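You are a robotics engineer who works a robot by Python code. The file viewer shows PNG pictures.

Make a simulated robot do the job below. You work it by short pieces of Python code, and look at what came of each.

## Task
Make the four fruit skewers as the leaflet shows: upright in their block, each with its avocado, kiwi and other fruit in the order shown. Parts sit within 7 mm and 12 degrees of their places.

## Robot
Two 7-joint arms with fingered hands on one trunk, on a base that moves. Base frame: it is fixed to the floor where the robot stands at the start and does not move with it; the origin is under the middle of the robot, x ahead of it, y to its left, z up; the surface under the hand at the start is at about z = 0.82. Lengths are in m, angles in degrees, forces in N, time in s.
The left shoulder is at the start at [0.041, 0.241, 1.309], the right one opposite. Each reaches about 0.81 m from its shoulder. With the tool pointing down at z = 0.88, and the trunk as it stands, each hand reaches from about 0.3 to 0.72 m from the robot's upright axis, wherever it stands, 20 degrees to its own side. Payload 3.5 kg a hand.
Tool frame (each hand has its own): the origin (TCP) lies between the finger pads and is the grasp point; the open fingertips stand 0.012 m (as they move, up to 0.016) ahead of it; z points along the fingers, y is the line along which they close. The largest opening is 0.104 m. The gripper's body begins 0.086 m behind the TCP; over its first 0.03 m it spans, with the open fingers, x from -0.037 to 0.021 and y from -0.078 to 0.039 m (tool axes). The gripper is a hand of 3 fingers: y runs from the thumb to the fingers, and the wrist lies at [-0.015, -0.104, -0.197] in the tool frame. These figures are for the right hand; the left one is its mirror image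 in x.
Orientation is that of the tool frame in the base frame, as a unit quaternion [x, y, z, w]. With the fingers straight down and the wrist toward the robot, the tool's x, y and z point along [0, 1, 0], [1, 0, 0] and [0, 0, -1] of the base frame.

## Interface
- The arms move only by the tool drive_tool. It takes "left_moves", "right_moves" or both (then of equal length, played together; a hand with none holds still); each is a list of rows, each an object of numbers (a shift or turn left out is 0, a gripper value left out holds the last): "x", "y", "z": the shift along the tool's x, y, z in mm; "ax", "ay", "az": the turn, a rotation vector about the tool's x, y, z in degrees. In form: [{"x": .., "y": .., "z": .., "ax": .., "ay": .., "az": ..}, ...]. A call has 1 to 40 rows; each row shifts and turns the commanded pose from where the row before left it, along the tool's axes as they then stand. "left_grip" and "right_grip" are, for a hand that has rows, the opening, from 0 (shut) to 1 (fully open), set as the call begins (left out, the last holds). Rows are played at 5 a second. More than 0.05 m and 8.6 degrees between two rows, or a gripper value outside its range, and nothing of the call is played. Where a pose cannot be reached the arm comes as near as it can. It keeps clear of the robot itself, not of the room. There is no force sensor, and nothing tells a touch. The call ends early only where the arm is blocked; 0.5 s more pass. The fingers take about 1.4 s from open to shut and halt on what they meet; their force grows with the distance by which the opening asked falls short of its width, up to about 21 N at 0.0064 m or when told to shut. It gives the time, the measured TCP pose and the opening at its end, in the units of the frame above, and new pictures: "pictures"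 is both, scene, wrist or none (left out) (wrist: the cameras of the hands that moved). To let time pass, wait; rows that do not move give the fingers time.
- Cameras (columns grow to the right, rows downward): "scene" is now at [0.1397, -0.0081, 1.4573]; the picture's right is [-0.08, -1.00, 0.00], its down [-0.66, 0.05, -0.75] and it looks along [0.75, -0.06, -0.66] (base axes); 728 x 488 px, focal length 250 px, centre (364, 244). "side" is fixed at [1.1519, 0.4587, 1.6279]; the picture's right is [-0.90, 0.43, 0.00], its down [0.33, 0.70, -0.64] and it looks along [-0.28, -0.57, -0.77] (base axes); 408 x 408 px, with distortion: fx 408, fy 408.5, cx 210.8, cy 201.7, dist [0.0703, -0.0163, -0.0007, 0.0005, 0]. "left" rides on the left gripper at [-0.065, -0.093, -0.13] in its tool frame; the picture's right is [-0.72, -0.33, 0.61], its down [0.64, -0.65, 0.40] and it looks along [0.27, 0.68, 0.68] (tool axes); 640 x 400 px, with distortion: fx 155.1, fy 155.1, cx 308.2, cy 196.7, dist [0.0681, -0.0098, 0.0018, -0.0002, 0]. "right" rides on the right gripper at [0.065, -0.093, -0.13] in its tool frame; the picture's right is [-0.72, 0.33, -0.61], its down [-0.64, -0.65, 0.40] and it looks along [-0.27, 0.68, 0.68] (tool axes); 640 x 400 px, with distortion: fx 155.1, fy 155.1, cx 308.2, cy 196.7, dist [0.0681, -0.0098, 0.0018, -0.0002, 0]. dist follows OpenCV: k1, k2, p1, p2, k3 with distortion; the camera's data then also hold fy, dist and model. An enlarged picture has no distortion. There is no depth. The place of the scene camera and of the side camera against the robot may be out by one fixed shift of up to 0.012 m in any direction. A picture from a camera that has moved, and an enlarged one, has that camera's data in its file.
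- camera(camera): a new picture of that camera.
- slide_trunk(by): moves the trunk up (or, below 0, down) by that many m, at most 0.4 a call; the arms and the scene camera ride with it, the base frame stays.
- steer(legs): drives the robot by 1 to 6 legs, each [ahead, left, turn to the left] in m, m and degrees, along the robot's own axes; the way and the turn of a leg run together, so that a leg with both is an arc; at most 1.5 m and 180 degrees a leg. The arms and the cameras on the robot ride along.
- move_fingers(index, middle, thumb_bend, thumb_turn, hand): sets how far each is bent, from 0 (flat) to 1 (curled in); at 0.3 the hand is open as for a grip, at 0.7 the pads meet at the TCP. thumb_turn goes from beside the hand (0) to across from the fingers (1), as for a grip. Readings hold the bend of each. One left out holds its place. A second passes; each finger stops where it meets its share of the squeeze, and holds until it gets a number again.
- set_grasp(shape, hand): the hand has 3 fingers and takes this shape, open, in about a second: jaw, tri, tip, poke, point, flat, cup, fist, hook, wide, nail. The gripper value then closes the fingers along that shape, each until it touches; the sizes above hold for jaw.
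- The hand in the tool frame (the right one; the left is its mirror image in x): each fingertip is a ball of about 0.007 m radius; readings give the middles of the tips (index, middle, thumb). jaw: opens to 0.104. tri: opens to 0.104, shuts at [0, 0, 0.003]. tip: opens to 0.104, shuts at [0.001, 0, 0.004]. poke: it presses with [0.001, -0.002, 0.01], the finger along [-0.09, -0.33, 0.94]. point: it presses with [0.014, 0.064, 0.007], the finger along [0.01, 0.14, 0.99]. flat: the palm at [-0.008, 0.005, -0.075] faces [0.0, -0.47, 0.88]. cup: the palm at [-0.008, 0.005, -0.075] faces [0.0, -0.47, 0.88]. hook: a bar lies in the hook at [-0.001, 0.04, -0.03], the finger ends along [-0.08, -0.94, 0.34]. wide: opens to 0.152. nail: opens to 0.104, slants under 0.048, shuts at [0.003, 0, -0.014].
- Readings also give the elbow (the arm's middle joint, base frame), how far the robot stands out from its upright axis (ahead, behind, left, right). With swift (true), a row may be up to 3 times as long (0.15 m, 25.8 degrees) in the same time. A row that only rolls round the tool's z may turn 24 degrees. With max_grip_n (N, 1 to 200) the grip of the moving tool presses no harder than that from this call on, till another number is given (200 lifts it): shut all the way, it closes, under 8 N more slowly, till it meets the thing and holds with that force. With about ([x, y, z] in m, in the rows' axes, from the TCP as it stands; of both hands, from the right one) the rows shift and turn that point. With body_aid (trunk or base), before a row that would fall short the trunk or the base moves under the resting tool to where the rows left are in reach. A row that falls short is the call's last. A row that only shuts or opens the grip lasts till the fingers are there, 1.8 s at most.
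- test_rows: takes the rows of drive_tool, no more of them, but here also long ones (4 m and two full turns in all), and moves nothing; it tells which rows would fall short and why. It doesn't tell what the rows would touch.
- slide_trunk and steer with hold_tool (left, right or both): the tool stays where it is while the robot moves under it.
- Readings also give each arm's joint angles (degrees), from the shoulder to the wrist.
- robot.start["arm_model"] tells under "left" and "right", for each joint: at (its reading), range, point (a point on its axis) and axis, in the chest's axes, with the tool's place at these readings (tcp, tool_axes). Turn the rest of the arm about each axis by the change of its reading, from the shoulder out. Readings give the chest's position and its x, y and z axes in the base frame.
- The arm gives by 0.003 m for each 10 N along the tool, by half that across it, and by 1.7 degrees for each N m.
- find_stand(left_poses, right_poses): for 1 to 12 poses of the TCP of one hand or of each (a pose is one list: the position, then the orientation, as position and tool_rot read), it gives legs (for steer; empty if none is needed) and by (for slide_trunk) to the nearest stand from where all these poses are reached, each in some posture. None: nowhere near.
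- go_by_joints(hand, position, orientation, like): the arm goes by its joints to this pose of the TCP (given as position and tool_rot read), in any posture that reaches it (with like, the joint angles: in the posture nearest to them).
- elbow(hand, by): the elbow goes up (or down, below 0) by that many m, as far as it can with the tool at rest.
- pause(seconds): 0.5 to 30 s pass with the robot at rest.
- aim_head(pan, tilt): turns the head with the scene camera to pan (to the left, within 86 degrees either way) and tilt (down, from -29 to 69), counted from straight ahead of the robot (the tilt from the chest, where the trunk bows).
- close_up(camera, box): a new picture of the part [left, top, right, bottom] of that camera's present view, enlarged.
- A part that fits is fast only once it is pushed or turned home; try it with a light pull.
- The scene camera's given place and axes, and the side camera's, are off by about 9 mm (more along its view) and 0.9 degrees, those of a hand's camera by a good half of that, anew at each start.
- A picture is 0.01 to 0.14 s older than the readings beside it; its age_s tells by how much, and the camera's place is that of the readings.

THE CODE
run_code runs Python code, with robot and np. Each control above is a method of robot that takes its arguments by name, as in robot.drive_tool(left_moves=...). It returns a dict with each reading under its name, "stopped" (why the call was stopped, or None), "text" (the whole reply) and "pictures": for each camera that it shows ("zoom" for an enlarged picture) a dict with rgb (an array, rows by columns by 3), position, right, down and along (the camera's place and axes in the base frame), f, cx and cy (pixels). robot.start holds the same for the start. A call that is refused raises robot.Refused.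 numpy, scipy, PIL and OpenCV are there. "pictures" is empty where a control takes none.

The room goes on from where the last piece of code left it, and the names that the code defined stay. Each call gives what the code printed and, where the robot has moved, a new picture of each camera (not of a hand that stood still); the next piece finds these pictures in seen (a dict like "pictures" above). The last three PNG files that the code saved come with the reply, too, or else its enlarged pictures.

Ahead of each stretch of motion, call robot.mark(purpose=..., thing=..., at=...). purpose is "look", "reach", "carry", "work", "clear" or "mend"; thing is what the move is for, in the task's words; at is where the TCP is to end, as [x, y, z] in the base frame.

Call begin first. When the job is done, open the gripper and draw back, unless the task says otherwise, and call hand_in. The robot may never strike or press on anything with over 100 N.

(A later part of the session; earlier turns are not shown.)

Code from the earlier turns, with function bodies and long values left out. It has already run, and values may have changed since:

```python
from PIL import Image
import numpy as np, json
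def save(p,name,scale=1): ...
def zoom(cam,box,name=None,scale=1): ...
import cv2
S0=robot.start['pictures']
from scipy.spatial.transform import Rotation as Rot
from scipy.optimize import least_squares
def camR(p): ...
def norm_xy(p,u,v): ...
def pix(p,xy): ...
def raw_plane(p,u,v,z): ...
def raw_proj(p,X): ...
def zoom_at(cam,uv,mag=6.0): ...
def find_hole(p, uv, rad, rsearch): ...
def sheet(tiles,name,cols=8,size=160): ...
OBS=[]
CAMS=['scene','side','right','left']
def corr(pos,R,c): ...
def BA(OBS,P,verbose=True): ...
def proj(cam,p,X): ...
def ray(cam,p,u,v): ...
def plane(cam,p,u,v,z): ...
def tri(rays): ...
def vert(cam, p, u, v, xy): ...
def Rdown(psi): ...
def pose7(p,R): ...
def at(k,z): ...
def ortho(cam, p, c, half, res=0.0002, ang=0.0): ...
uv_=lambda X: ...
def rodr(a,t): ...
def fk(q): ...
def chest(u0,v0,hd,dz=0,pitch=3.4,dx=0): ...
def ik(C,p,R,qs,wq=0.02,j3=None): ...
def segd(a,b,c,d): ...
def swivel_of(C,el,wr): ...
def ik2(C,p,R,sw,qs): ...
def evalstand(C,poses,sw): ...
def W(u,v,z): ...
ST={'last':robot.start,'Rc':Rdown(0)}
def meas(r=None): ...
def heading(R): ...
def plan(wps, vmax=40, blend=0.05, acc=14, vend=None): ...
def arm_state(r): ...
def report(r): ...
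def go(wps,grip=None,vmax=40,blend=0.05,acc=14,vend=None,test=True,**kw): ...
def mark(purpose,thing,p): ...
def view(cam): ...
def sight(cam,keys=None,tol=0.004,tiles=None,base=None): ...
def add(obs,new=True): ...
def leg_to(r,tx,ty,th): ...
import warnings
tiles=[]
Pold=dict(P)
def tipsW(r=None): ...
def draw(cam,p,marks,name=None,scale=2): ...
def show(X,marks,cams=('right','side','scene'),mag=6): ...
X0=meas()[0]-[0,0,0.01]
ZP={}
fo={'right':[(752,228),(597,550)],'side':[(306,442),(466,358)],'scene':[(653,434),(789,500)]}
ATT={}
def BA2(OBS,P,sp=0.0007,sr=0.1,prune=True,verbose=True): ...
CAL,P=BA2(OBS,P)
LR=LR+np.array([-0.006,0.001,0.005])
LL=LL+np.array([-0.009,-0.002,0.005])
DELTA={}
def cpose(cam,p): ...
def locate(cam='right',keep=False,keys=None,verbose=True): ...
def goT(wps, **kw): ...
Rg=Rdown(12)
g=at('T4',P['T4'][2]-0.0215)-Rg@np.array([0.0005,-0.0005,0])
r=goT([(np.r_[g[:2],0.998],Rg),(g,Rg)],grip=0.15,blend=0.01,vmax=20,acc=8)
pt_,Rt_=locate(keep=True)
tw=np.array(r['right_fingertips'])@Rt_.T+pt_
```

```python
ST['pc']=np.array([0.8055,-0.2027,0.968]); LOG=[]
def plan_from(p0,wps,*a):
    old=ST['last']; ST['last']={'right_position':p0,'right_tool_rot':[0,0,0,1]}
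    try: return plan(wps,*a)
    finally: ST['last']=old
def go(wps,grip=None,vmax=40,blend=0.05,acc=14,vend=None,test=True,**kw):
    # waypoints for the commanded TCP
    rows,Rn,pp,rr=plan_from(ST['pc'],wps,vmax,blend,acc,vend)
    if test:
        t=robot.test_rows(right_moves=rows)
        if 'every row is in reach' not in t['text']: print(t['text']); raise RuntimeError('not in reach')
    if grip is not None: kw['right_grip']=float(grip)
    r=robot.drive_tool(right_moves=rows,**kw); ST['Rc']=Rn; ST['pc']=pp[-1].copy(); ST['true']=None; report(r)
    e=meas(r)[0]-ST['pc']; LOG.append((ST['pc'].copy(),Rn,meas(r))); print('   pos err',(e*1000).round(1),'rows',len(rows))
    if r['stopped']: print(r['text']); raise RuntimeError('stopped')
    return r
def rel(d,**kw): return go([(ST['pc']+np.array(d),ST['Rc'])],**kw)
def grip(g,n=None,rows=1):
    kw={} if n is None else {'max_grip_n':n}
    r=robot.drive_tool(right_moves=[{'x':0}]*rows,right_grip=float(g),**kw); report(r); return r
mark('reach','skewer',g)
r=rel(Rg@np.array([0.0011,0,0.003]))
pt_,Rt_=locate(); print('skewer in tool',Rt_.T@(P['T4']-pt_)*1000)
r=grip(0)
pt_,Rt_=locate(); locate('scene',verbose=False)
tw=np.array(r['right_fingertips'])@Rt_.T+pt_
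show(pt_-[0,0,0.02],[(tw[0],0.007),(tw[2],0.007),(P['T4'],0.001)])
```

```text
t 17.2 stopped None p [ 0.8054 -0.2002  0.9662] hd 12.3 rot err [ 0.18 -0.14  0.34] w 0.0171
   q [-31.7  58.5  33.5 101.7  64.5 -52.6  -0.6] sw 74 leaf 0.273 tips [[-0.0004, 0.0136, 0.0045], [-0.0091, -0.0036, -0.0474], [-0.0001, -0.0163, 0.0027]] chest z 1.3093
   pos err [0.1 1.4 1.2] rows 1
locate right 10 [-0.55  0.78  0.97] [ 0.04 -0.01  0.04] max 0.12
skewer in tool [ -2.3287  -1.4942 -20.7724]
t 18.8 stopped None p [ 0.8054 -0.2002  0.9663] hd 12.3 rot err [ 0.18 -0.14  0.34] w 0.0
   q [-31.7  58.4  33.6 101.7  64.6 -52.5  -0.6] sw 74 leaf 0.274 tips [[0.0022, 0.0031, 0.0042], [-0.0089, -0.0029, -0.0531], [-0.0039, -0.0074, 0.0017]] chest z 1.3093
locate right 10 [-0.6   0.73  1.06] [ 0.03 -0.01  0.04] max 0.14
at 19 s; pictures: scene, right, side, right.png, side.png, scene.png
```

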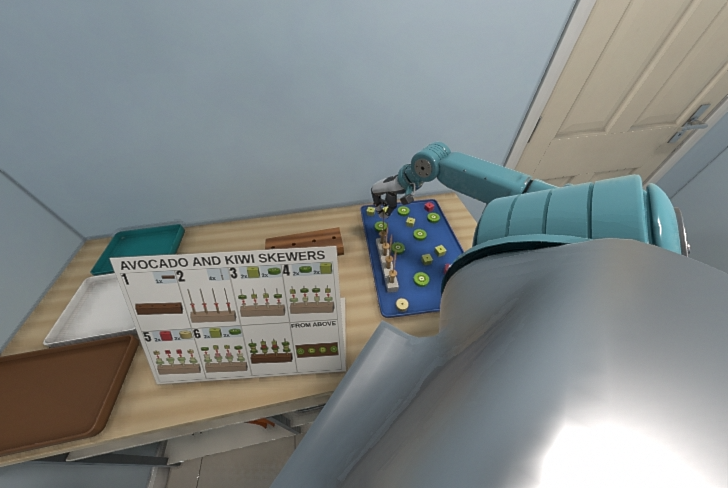

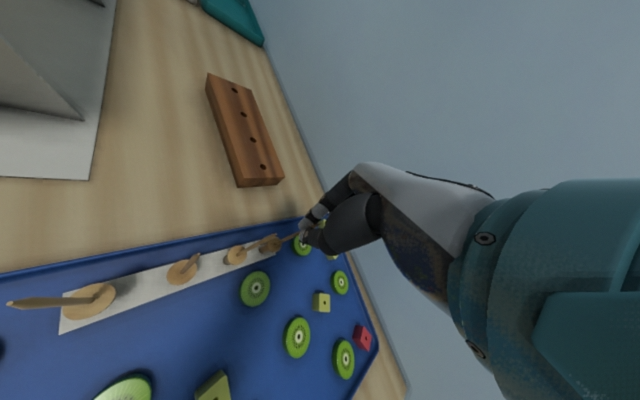

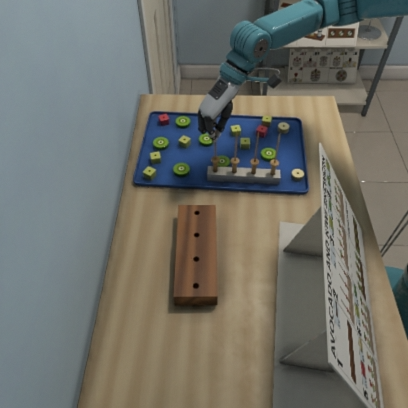

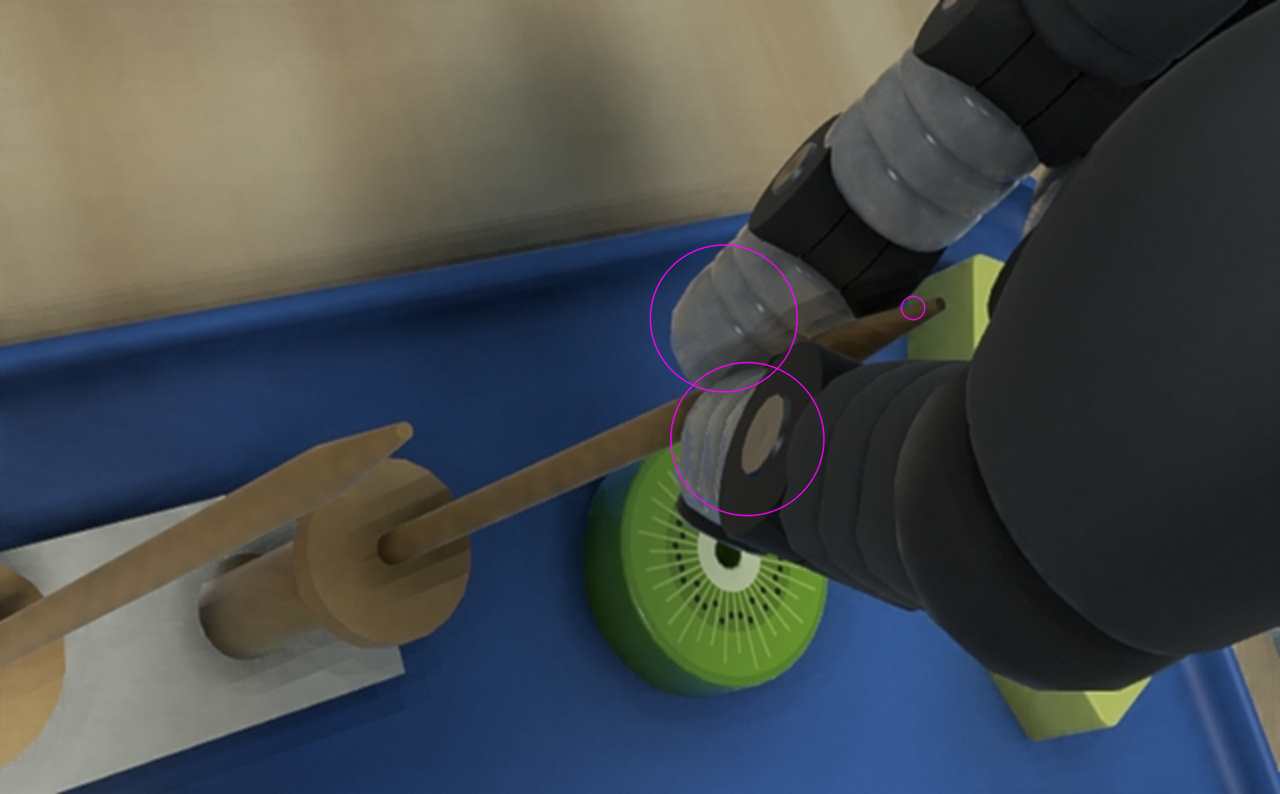

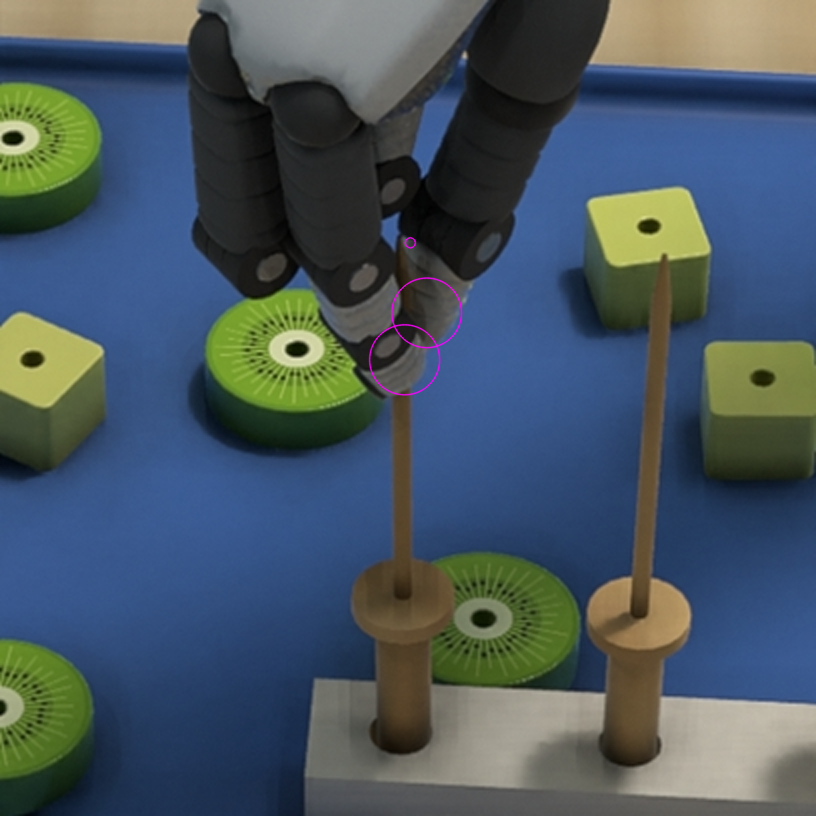

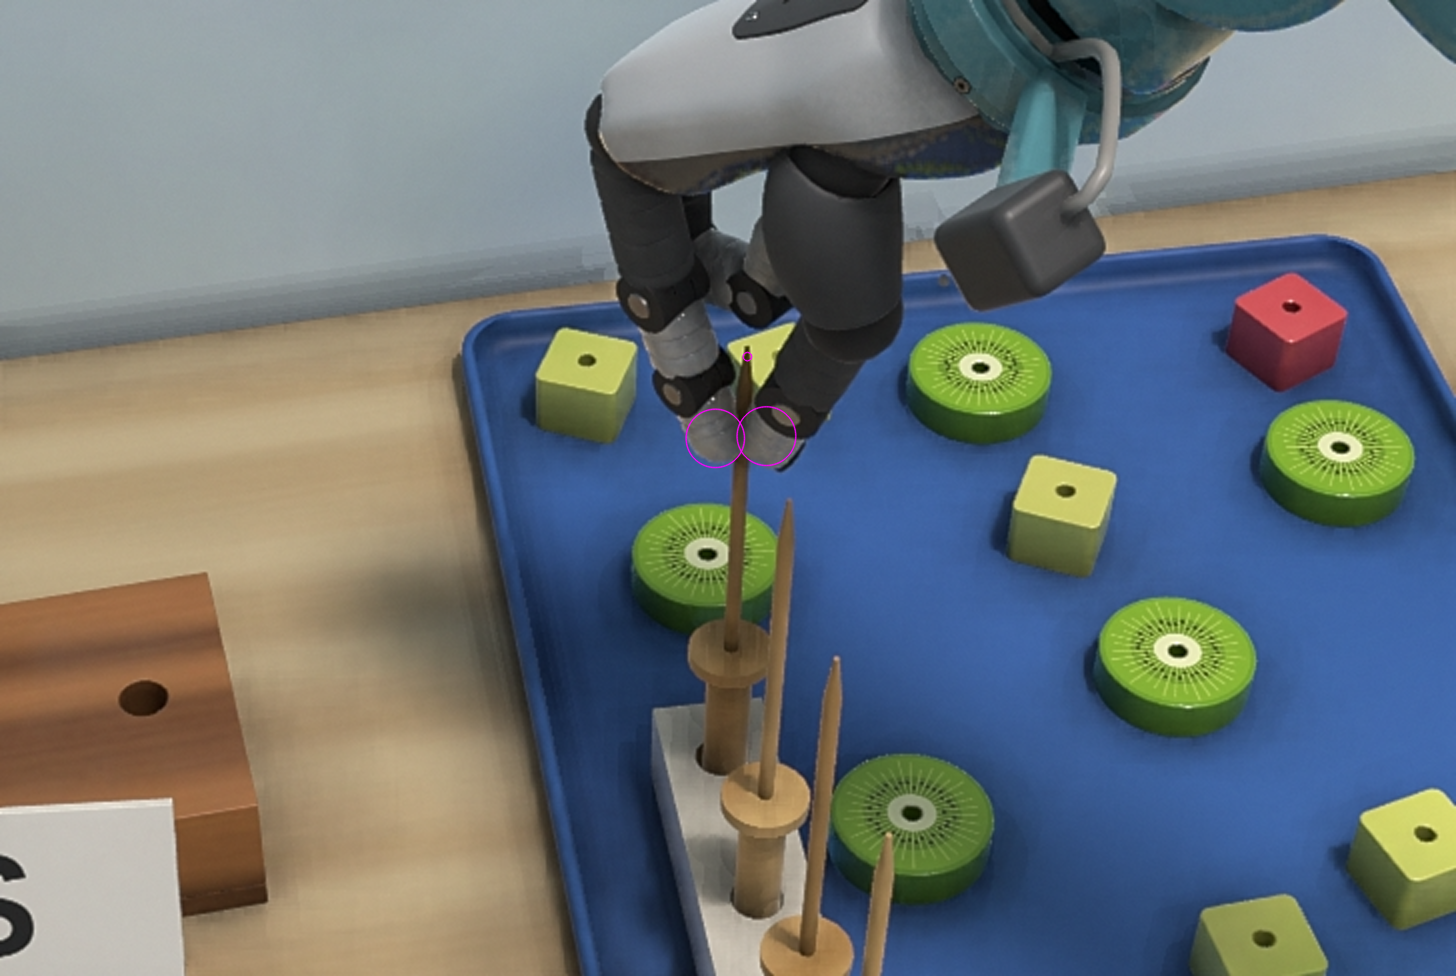

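```python
mark('mend','skewer',g)
r=grip(0.15,n=6)
pt_,Rt_=locate(); s_=Rt_.T@(P['T4']-pt_); print('skewer in tool',s_*1000)
r=rel(Rg@np.array([-0.0018,-0.0006,0.0]))
pt_,Rt_=locate(); locate('scene',verbose=False); print('skewer in tool',Rt_.T@(P['T4']-pt_)*1000)
tw=np.array(r['right_fingertips'])@Rt_.T+pt_
show(pt_-[0,0,0.02],[(tw[0],0.007),(tw[2],0.007),(P['T4'],0.001)])
```

```text
t 20.2 stopped None p [ 0.8054 -0.2003  0.9664] hd 12.3 rot err [ 0.02 -0.16  0.34] w 0.0163
   q [-31.7  58.5  33.6 101.7  64.5 -52.5  -0.6] sw 74 leaf 0.274 tips [[-0.0005, 0.0144, 0.0035], [-0.009, -0.004, -0.0481], [-0.0007, -0.0162, 0.0031]] chest z 1.3093
locate right 10 [-0.56  0.72  1.03] [ 0.04 -0.01  0.04] max 0.13
skewer in tool [ -2.2111  -1.4487 -20.4898]
t 20.6 stopped None p [ 0.8075 -0.2035  0.9654] hd 12.2 rot err [ 0.18 -0.14  0.18] w 0.0155
   q [-31.7  58.5  33.7 101.4  64.8 -52.5  -0.9] sw 74 leaf 0.275 tips [[-0.0005, 0.0144, 0.0035], [-0.009, -0.004, -0.0481], [-0.0007, -0.0162, 0.0031]] chest z 1.3093
   pos err [2.4 0.  0.4] rows 1
locate right 10 [0.51 0.17 0.57] [ 0.    0.   -0.01] max 0.13
skewer in tool [  2.3094  -3.644  -21.9567]
at 21 s; pictures: scene, right, side, right.png, side.png, scene.png
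```

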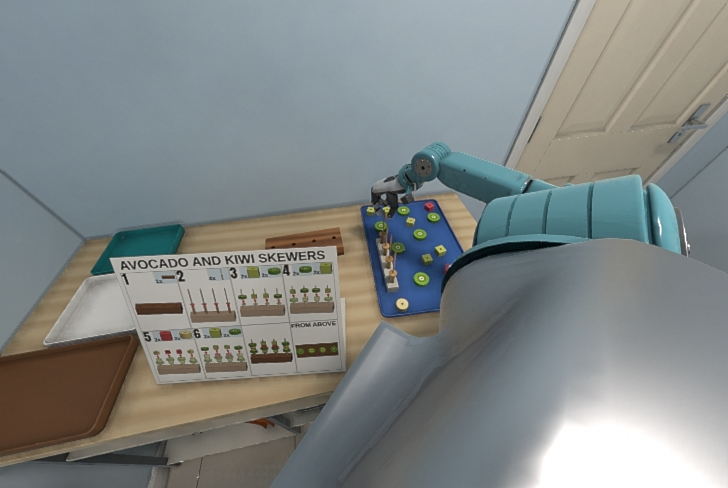

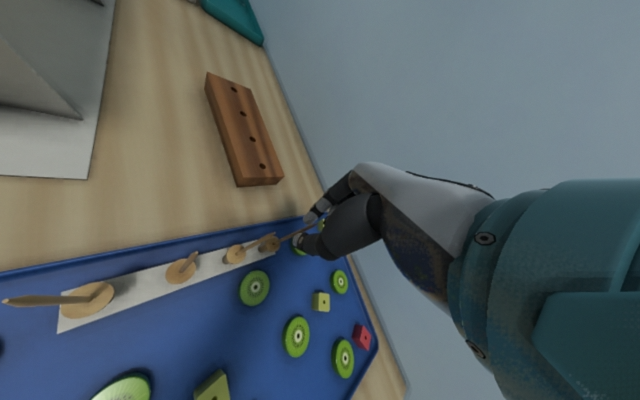

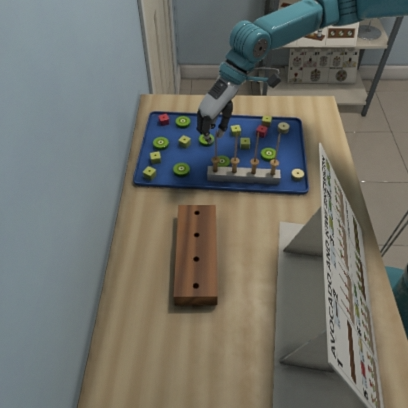

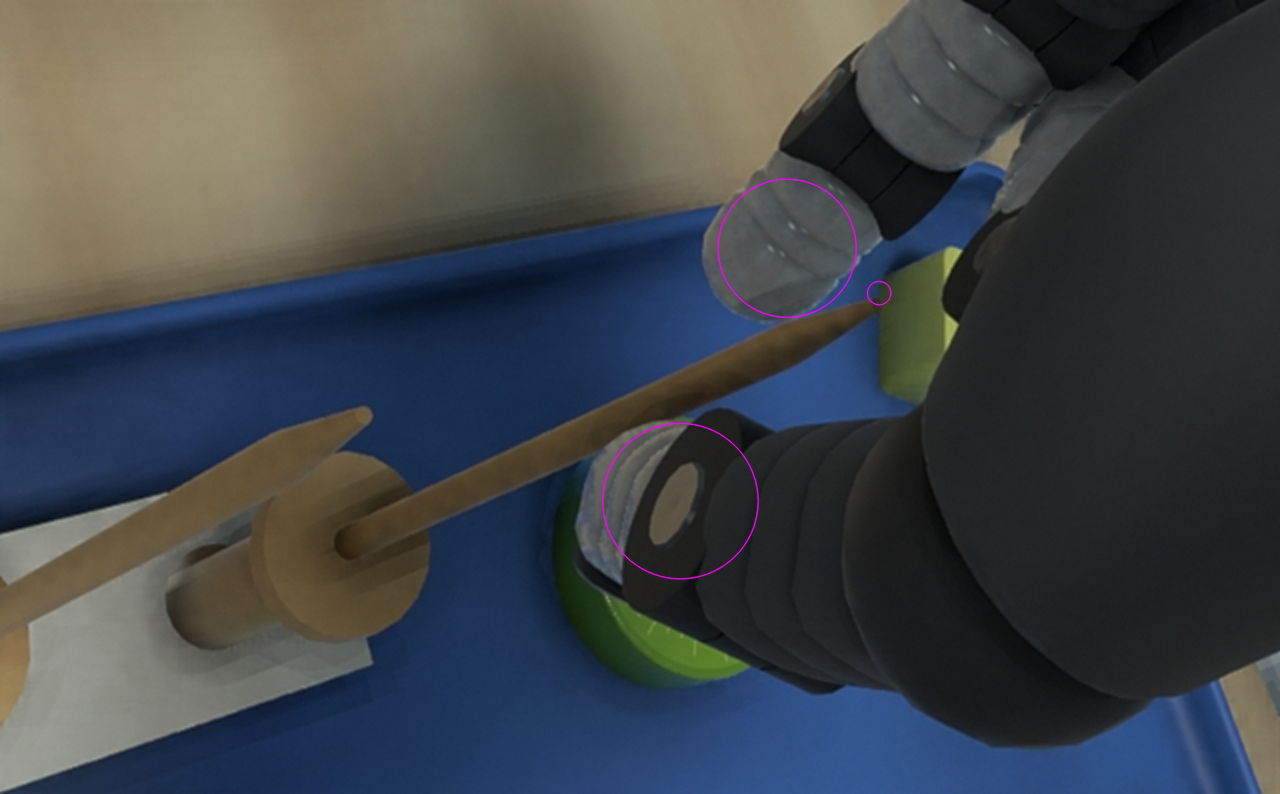

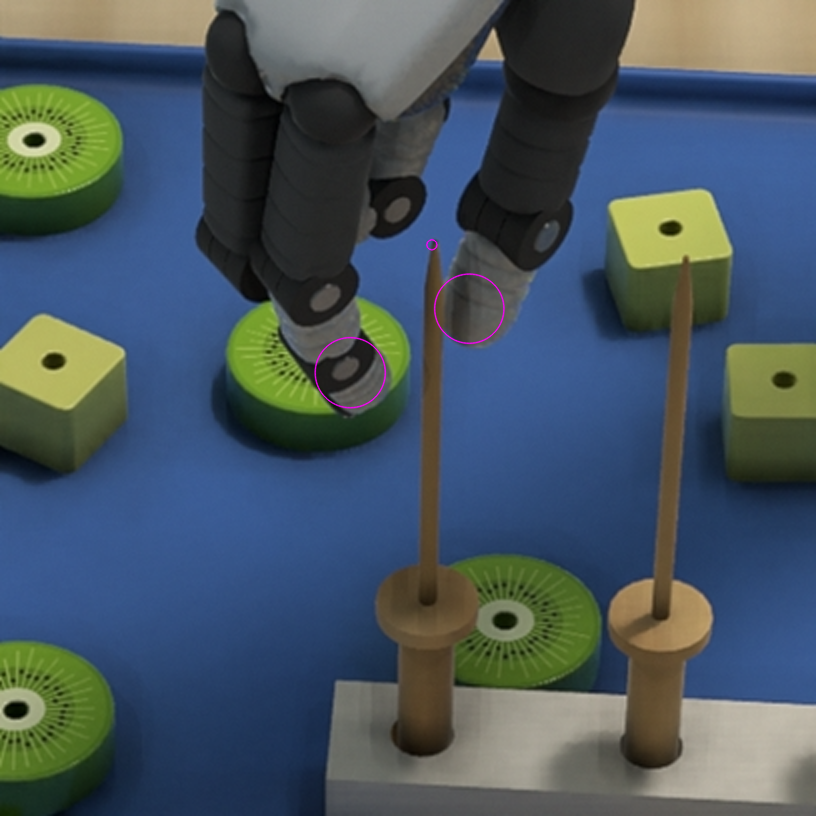

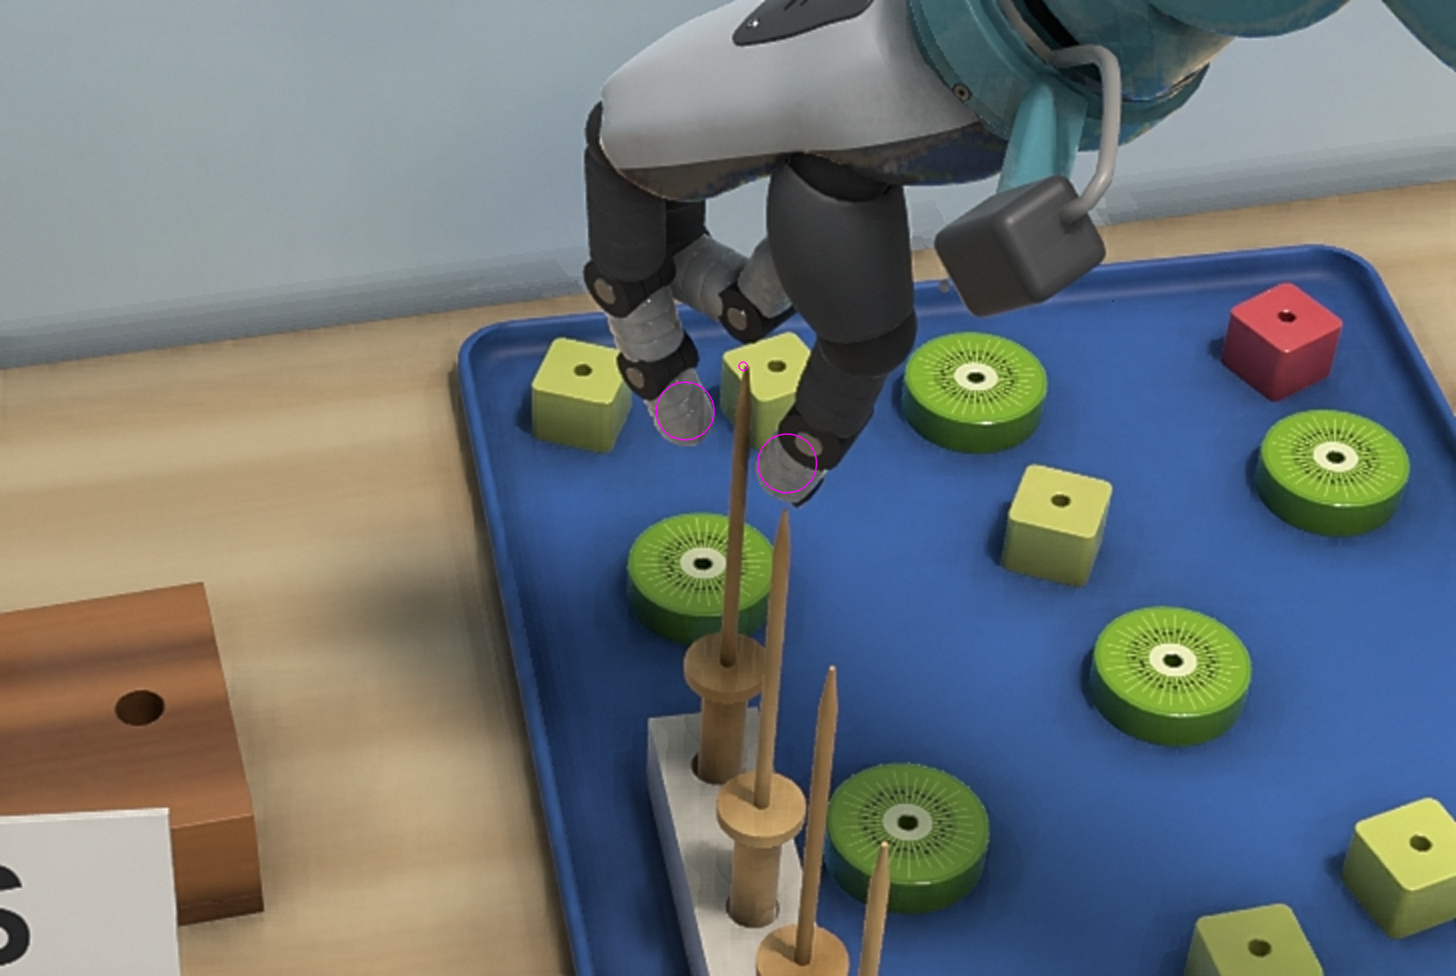

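```python
print(r['text'])
C,q,el,wr=arm_state(r)
for nm,qq in [('B',[-32.1,58.4,34.3,101.9,64.8,-52.9,-0.9]),('C',[-31.7,58.5,33.5,101.7,64.5,-52.6,-0.6]),('C2',[-31.7,58.5,33.6,101.7,64.5,-52.5,-0.6]),('D',[-31.7,58.5,33.7,101.4,64.8,-52.5,-0.9])]:
    a,b,_=fk(np.array(qq)); print(nm,C[0]+C[1]@a,np.degrees(Rot.from_matrix(C[1]@b@Rg.T).as_rotvec()).round(2))
print([k for k in DELTA if k[0]=='scene']); print([ (DELTA[k][:3]*1000).round(2) for k in DELTA if k[0]=='scene'])
print([k for k in DELTA if k[0]=='right']); print([ (DELTA[k][:3]*1000).round(2) for k in DELTA if k[0]=='right'])
```

```text
clock: 20.6
left_position: [0.6275, 0.5138, 1.0636]
left_tool_rot: [0.588, 0.809, 0.0, 0.0]
left_width: 0.1037
left_shape: jaw
left_bend: [0.3, 0.3, 0.3, 0.97]
left_fingertips: [[-0.0061, 0.0582, 0.0025], [0.0107, 0.0595, 0.0034], [-0.0001, -0.0583, 0.0016]]
left_joint angles: [23.7, 12.9, -18.3, 135.6, 7.2, -115.4, 24.4]
left_elbow: [0.3597, 0.5555, 1.0397]
right_position: [0.8075, -0.2035, 0.9654]
right_tool_rot: [0.628, 0.778, 0.002, 0.0]
right_width: 0.0155
right_shape: tip
right_bend: [0.63, 0.93, 0.64, 1.0]
right_fingertips: [[-0.0005, 0.0144, 0.0035], [-0.009, -0.004, -0.0481], [-0.0007, -0.0162, 0.0031]]
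right_joint angles: [-31.7, 58.5, 33.7, 101.4, 64.8, -52.5, -0.9]
right_elbow: [0.43, -0.2688, 1.1765]
right joints allow a turn about the tool's z of: [100.0, -160.0]
trunk travel left (down, up): [-0.405, 0.349]
robot x, y, heading: [0.291, 0.2171, 18.0]
stands out: [0.487, 0.24, 0.361, 0.606]
chest position: [0.3126, 0.2241, 1.3093]
chest axes: [[0.9487, 0.3106, -0.0596], [-0.3112, 0.9504, 0.0], [0.0566, 0.0185, 0.9982]]
head pan, tilt: [-55.0, 47.1]
B [ 0.8049 -0.2024  0.9676] [ 0.11 -0.12  0.34]
C [ 0.8055 -0.2011  0.9651] [ 0.1  -0.03  0.32]
C2 [ 0.8063 -0.2013  0.9659] [ 0.12 -0.22  0.28]
D [ 0.8063 -0.2027  0.9657] [ 0.21 -0.16  0.2 ]
[('scene', (np.float64(0.4059), np.float64(0.1709), np.float64(1.4468))), ('scene', (np.float64(0.4057), np.float64(0.171), np.float64(1.4469))), ('scene', (np.float64(0.4057), np.float64(0.1709), np.float64(1.4469)))]
[array([-0.74, -0.81, -0.06]), array([-0.67, -0.86, -0.12]), array([-0.69, -0.73, -0.23])]
[('right', (np.float64(0.7066), np.float64(-0.1612), np.float64(1.1385))), ('right', (np.float64(0.7018), np.float64(-0.1596), np.float64(1.0989))), ('right', (np.float64(0.7028), np.float64(-0.1589), np.float64(1.0957))), ('right', (np.float64(0.7027), np.float64(-0.1589), np.float64(1.0956))), ('right', (np.float64(0.7027), np.float64(-0.1589), np.float64(1.0957))), ('right', (np.float64(0.7015), np.float64(-0.1597), np.float64(1.0959)))]
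[array([ 0.14, -0.  , -0.06]), array([-0.57,  0.15,  0.17]), array([-0.55,  0.78,  0.97]), array([-0.6 ,  0.73,  1.06]), array([-0.56,  0.72,  1.03]), array([0.51, 0.17, 0.57])]
at 21 s; pictures: none, as the robot has not moved
```

```python
Rm_=np.array([[-0.7189,0.3262,-0.6138],[-0.641,-0.6528,0.4038],[-0.2691,0.6837,0.6784]]).T
u_,_,vt_=np.linalg.svd(Rm_); RM=u_@vt_; PM=np.array([0.065,-0.093,-0.13])
_locate=locate
TRUELOG=[]
def locate(cam='right',**kw):
    _locate(cam,**kw)
    if cam!='right': return
    b=view('right'); pos,R=cpose('right',b)
    Rn=R@Rot.from_rotvec(CAL['right'][3:]).as_matrix().T; pn=pos-Rn@CAL['right'][:3]
    Rt=Rn@RM.T; p=pn-Rt@PM; ST['true']=(p,Rt)
    er=np.degrees(Rot.from_matrix(Rt@ST['Rc'].T).as_rotvec()); TRUELOG.append((ST['pc'].copy(),ST['Rc'].copy(),p,Rt))
    print('   true',p,'true-cmd',((p-ST['pc'])*1000).round(1),'rot',er.round(2))
    return p,Rt
Xs=pt_-[0,0,0.02]; ZP={}
for cam in ('right','side','scene'):
    b=view(cam); ZP[cam]=zoom_at(cam,proj(cam,b,Xs),6)
pt_,Rt_=locate()
def triP(fo,s=2):
    return tri([ray(c,ZP[c],fo[c][0]/s,fo[c][1]/s) for c in fo])
for nm,fo in [('index',{'right':(770,254),'side':(353,380),'scene':(683,415)}),('thumb',{'right':(658,498),'side':(476,311),'scene':(788,470)}),('tip',{'right':(878,303),'side':(433,248),'scene':(745,368)}),('collar',{'right':(352,542),'side':(428,598),'scene':(727,660)})]:
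    X,e=triP(fo); print(nm,X,e,'tool',(Rt_.T@(X-pt_)*1000).round(1))
```

```text
locate right 10 [0.51 0.17 0.57] [ 0.    0.01 -0.  ] max 0.13
   true [ 0.807  -0.2029  0.9666] true-cmd [2.  0.6 1.6] rot [ 0.17 -0.16  0.25]
index [ 0.8219 -0.2002  0.961 ] [0.51, 0.1, 0.57] tool [-0.5 15.1  5.7]
thumb [ 0.7911 -0.2062  0.9624] [0.49, 0.38, 0.33] tool [  0.2 -16.3   4.2]
tip [ 0.8037 -0.2024  0.9871] [0.27, 0.4, 0.16] tool [  1.3  -3.1 -20.5]
collar [ 0.8031 -0.2023  0.8907] [0.14, 0.13, 0.13] tool [ 1.2 -4.  75.9]
at 21 s; pictures: 437_zoom.png, 438_zoom.png, 439_zoom.png
```

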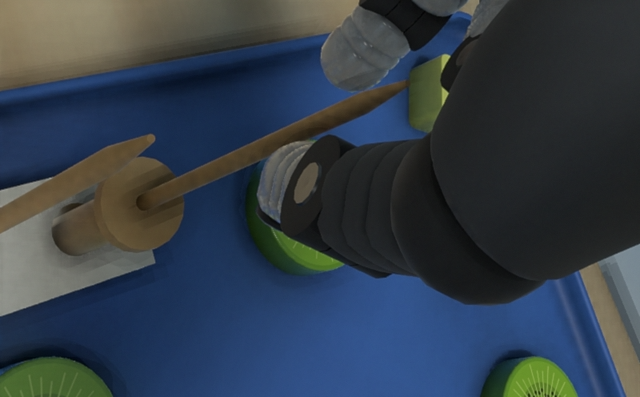

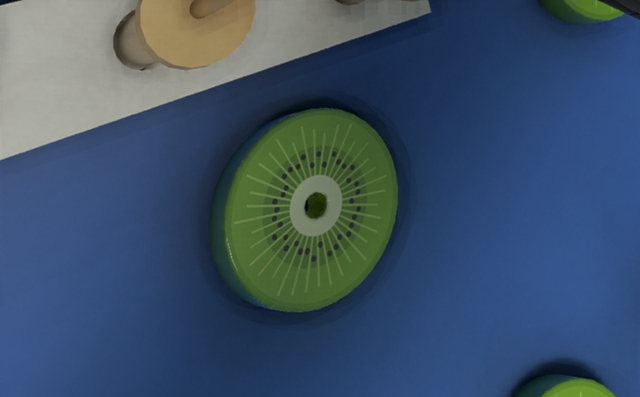

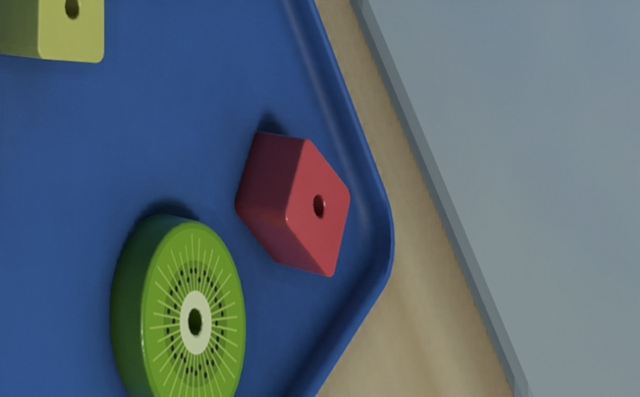

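```python
FC=np.array([-0.0002,-0.0006,0.005])
mark('mend','skewer',pt_+Rg@np.array([0.0012,-0.0025,0]))
r=rel(Rg@np.array([0.0012,-0.0025,0.0]))
pt_,Rt_=locate(); print('skewer in tool',Rt_.T@(np.array([0.8036,-0.2024,0.962])-pt_)*1000)
r=grip(0,n=6)
pt_,Rt_=locate(); locate('scene',verbose=False)
def show(X,marks=(),cams=('right','side','scene'),mag=6):
    for cam in cams:
        b=view(cam); p=zoom_at(cam,proj(cam,b,X),mag); ZP[cam]=p; draw(cam,p,marks,cam+'.png',2)
show(pt_-[0,0,0.02],[(np.array([0.8037,-0.2024,0.9871]),0.001)])
```

```text
t 21.2 stopped None p [ 0.8026 -0.2024  0.9646] hd 12.3 rot err [ 0.18 -0.14  0.34] w 0.0155
   q [-32.4  57.9  34.3 102.1  64.5 -52.6  -1. ] sw 74 leaf 0.274 tips [[-0.0005, 0.0144, 0.0035], [-0.009, -0.004, -0.0481], [-0.0007, -0.0162, 0.0031]] chest z 1.3093
   pos err [ 0.2  0.5 -0.4] rows 1
locate right 10 [ 0.14  1.08 -0.03] [ 0.04 -0.03 -0.07] max 0.14
   true [ 0.8036 -0.2028  0.9661] true-cmd [1.2 0.  1.1] rot [ 0.18 -0.06  0.3 ]
skewer in tool [0.3882 0.0799 4.0556]
t 22.3 stopped None p [ 0.8028 -0.2025  0.9645] hd 12.3 rot err [ 0.18 -0.14  0.34] w 0.0001
   q [-32.4  57.9  34.3 102.1  64.5 -52.6  -1. ] sw 74 leaf 0.274 tips [[0.0022, 0.003, 0.0032], [-0.0094, -0.0035, -0.0502], [-0.0003, -0.0115, 0.0042]] chest z 1.3093
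locate right 10 [ 0.16  1.13 -0.02] [ 0.04 -0.04 -0.07] max 0.15
   true [ 0.8038 -0.2029  0.966 ] true-cmd [ 1.5 -0.   1. ] rot [ 0.19 -0.04  0.28]
at 22 s; pictures: scene, right, side, right.png, side.png, scene.png
```

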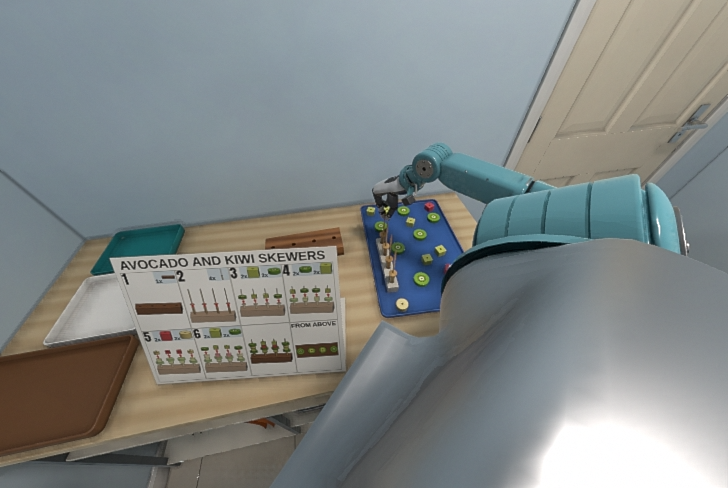

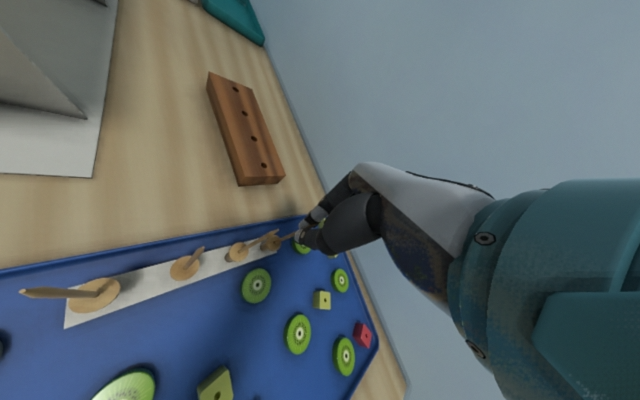

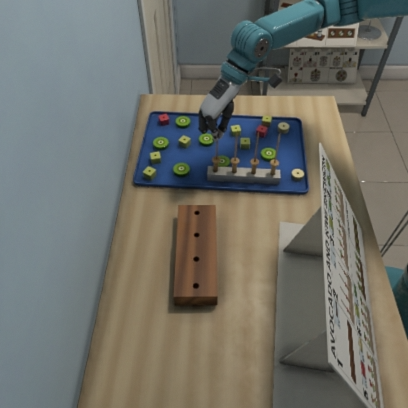

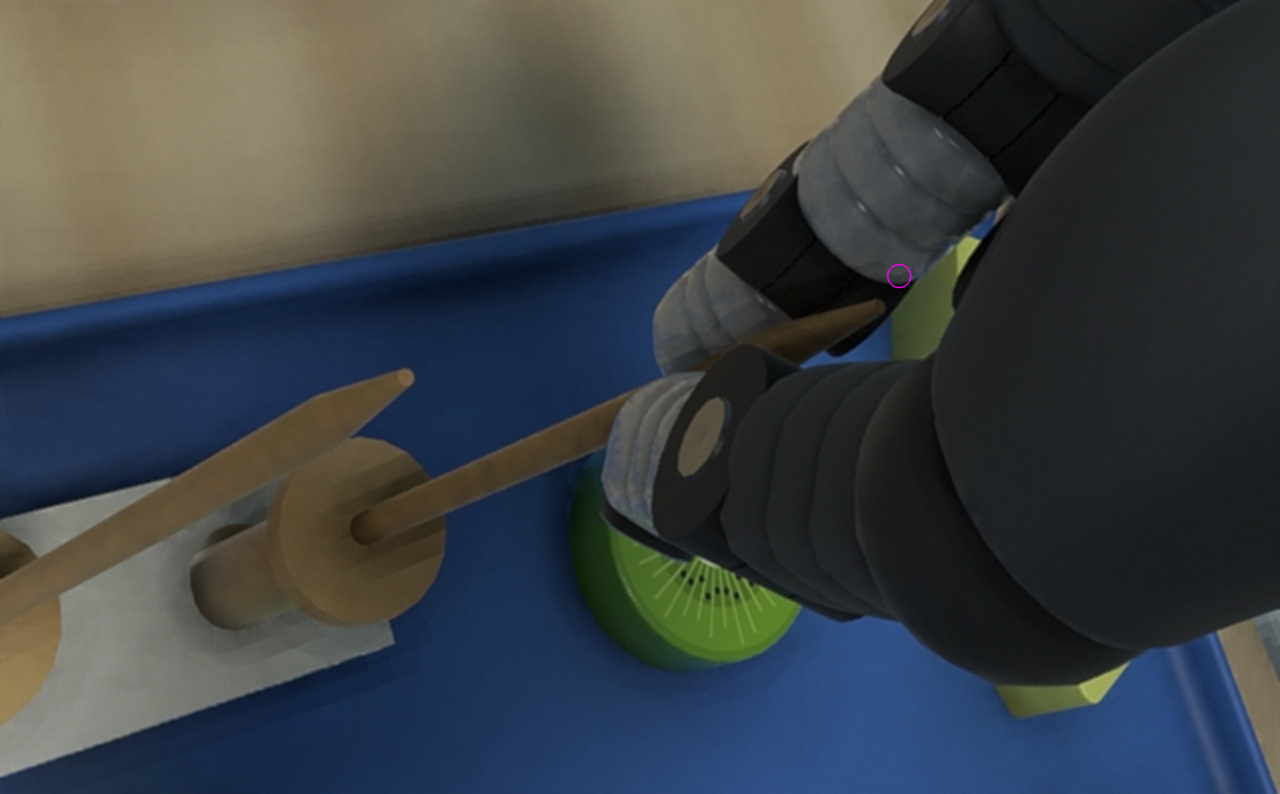

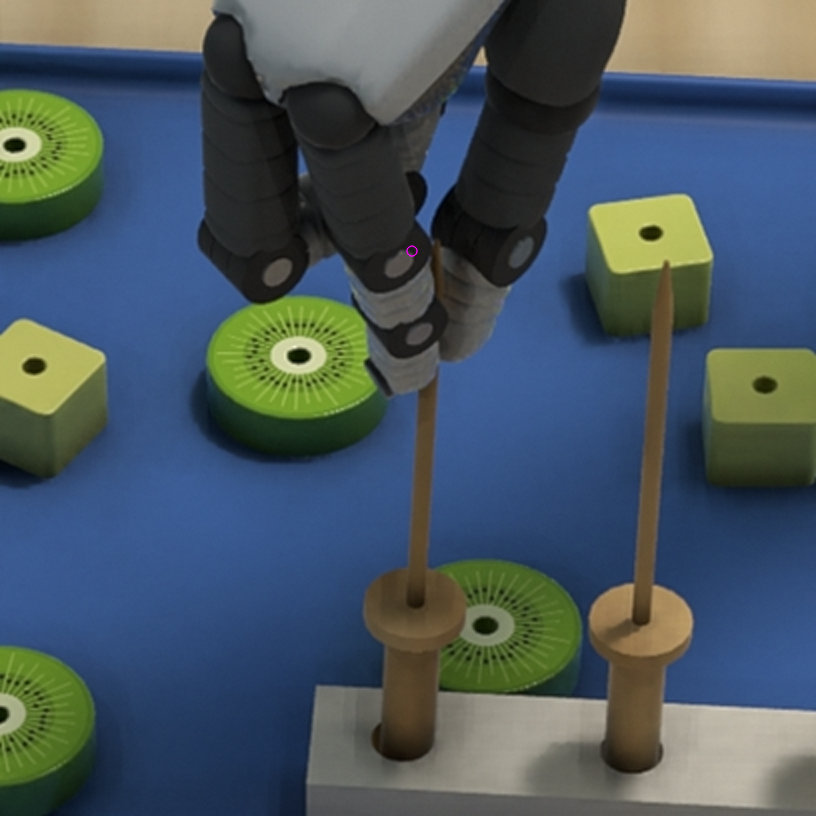

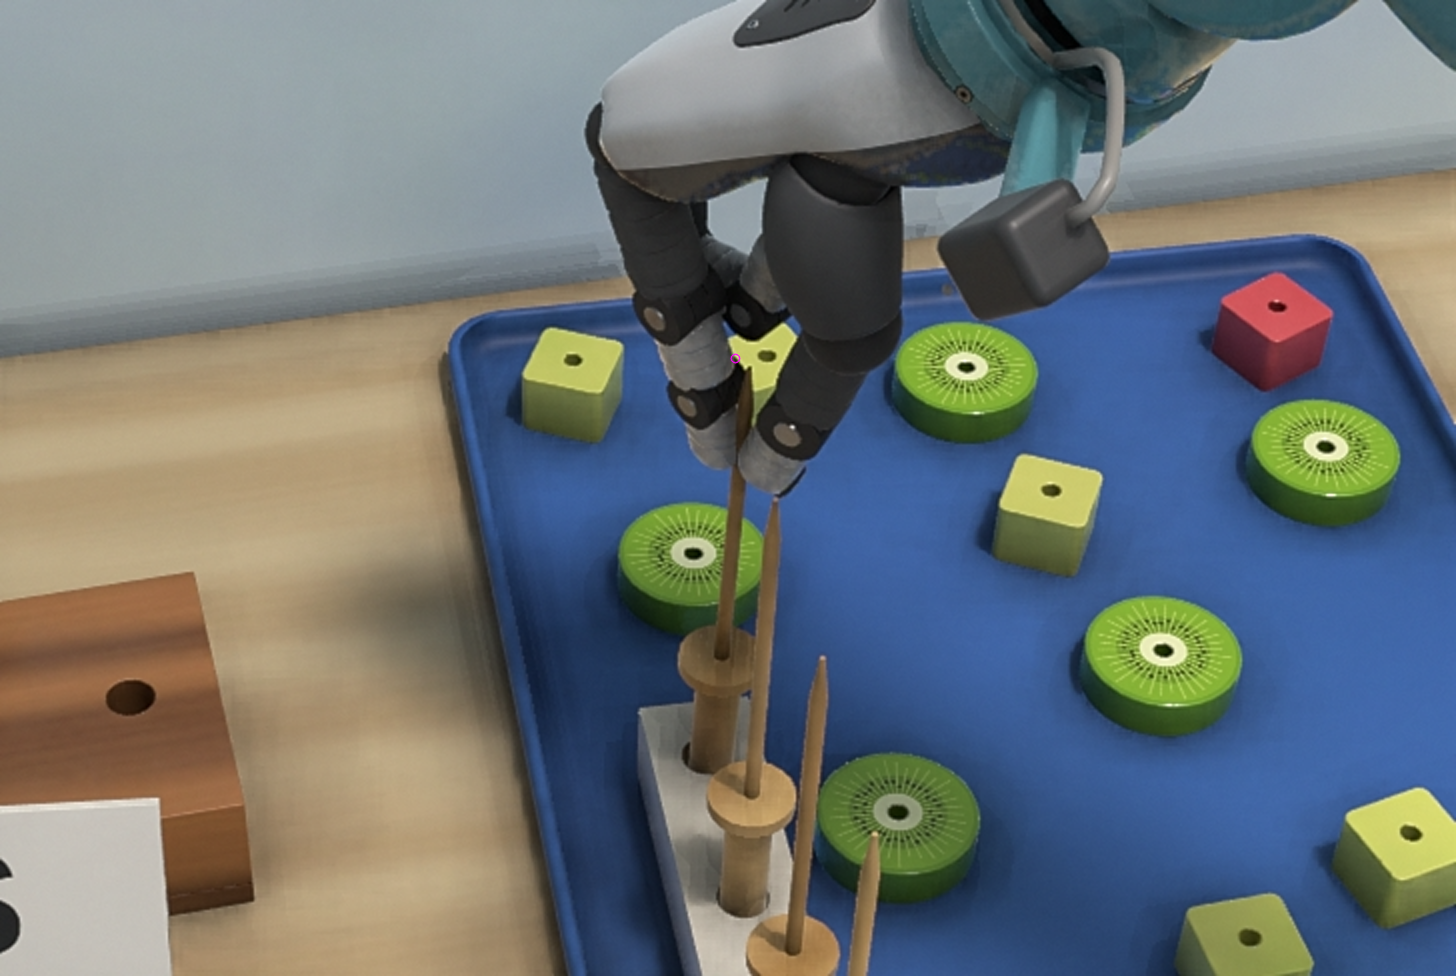

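```python
p0=ST['pc'].copy(); up=p0+Rg@np.array([0,0.002,0])
mark('carry','skewer',up+[0,0,0.05])
r=go([(up+[0,0,0.008],Rg),(up+[0,0,0.05],Rg)],vmax=14,acc=5,blend=0.004)
pt_,Rt_=locate(); locate('scene',verbose=False)
show(pt_-[0,0,0.06],mag=5)
```

```text
t 24.1 stopped None p [ 0.8051 -0.2026  1.0154] hd 12.3 rot err [ 0.27 -0.22  0.34] w 0.0001
   q [-33.8  59.7  42.5 105.8  67.2 -60.2   0.5] sw 71 leaf 0.293 tips [[0.002, 0.004, 0.0046], [-0.0093, -0.0042, -0.0537], [-0.0004, -0.0102, 0.003]] chest z 1.3093
   pos err [ 0.8 -0.2  0.4] rows 7
locate right 14 [-0.23  1.36 -0.12] [-0.02  0.05  0.08] max 0.23
   true [ 0.8059 -0.203   1.0166] true-cmd [ 1.6 -0.5  1.6] rot [ 0.23 -0.1   0.27]
at 24 s; pictures: scene, right, side, right.png, side.png, scene.png
```

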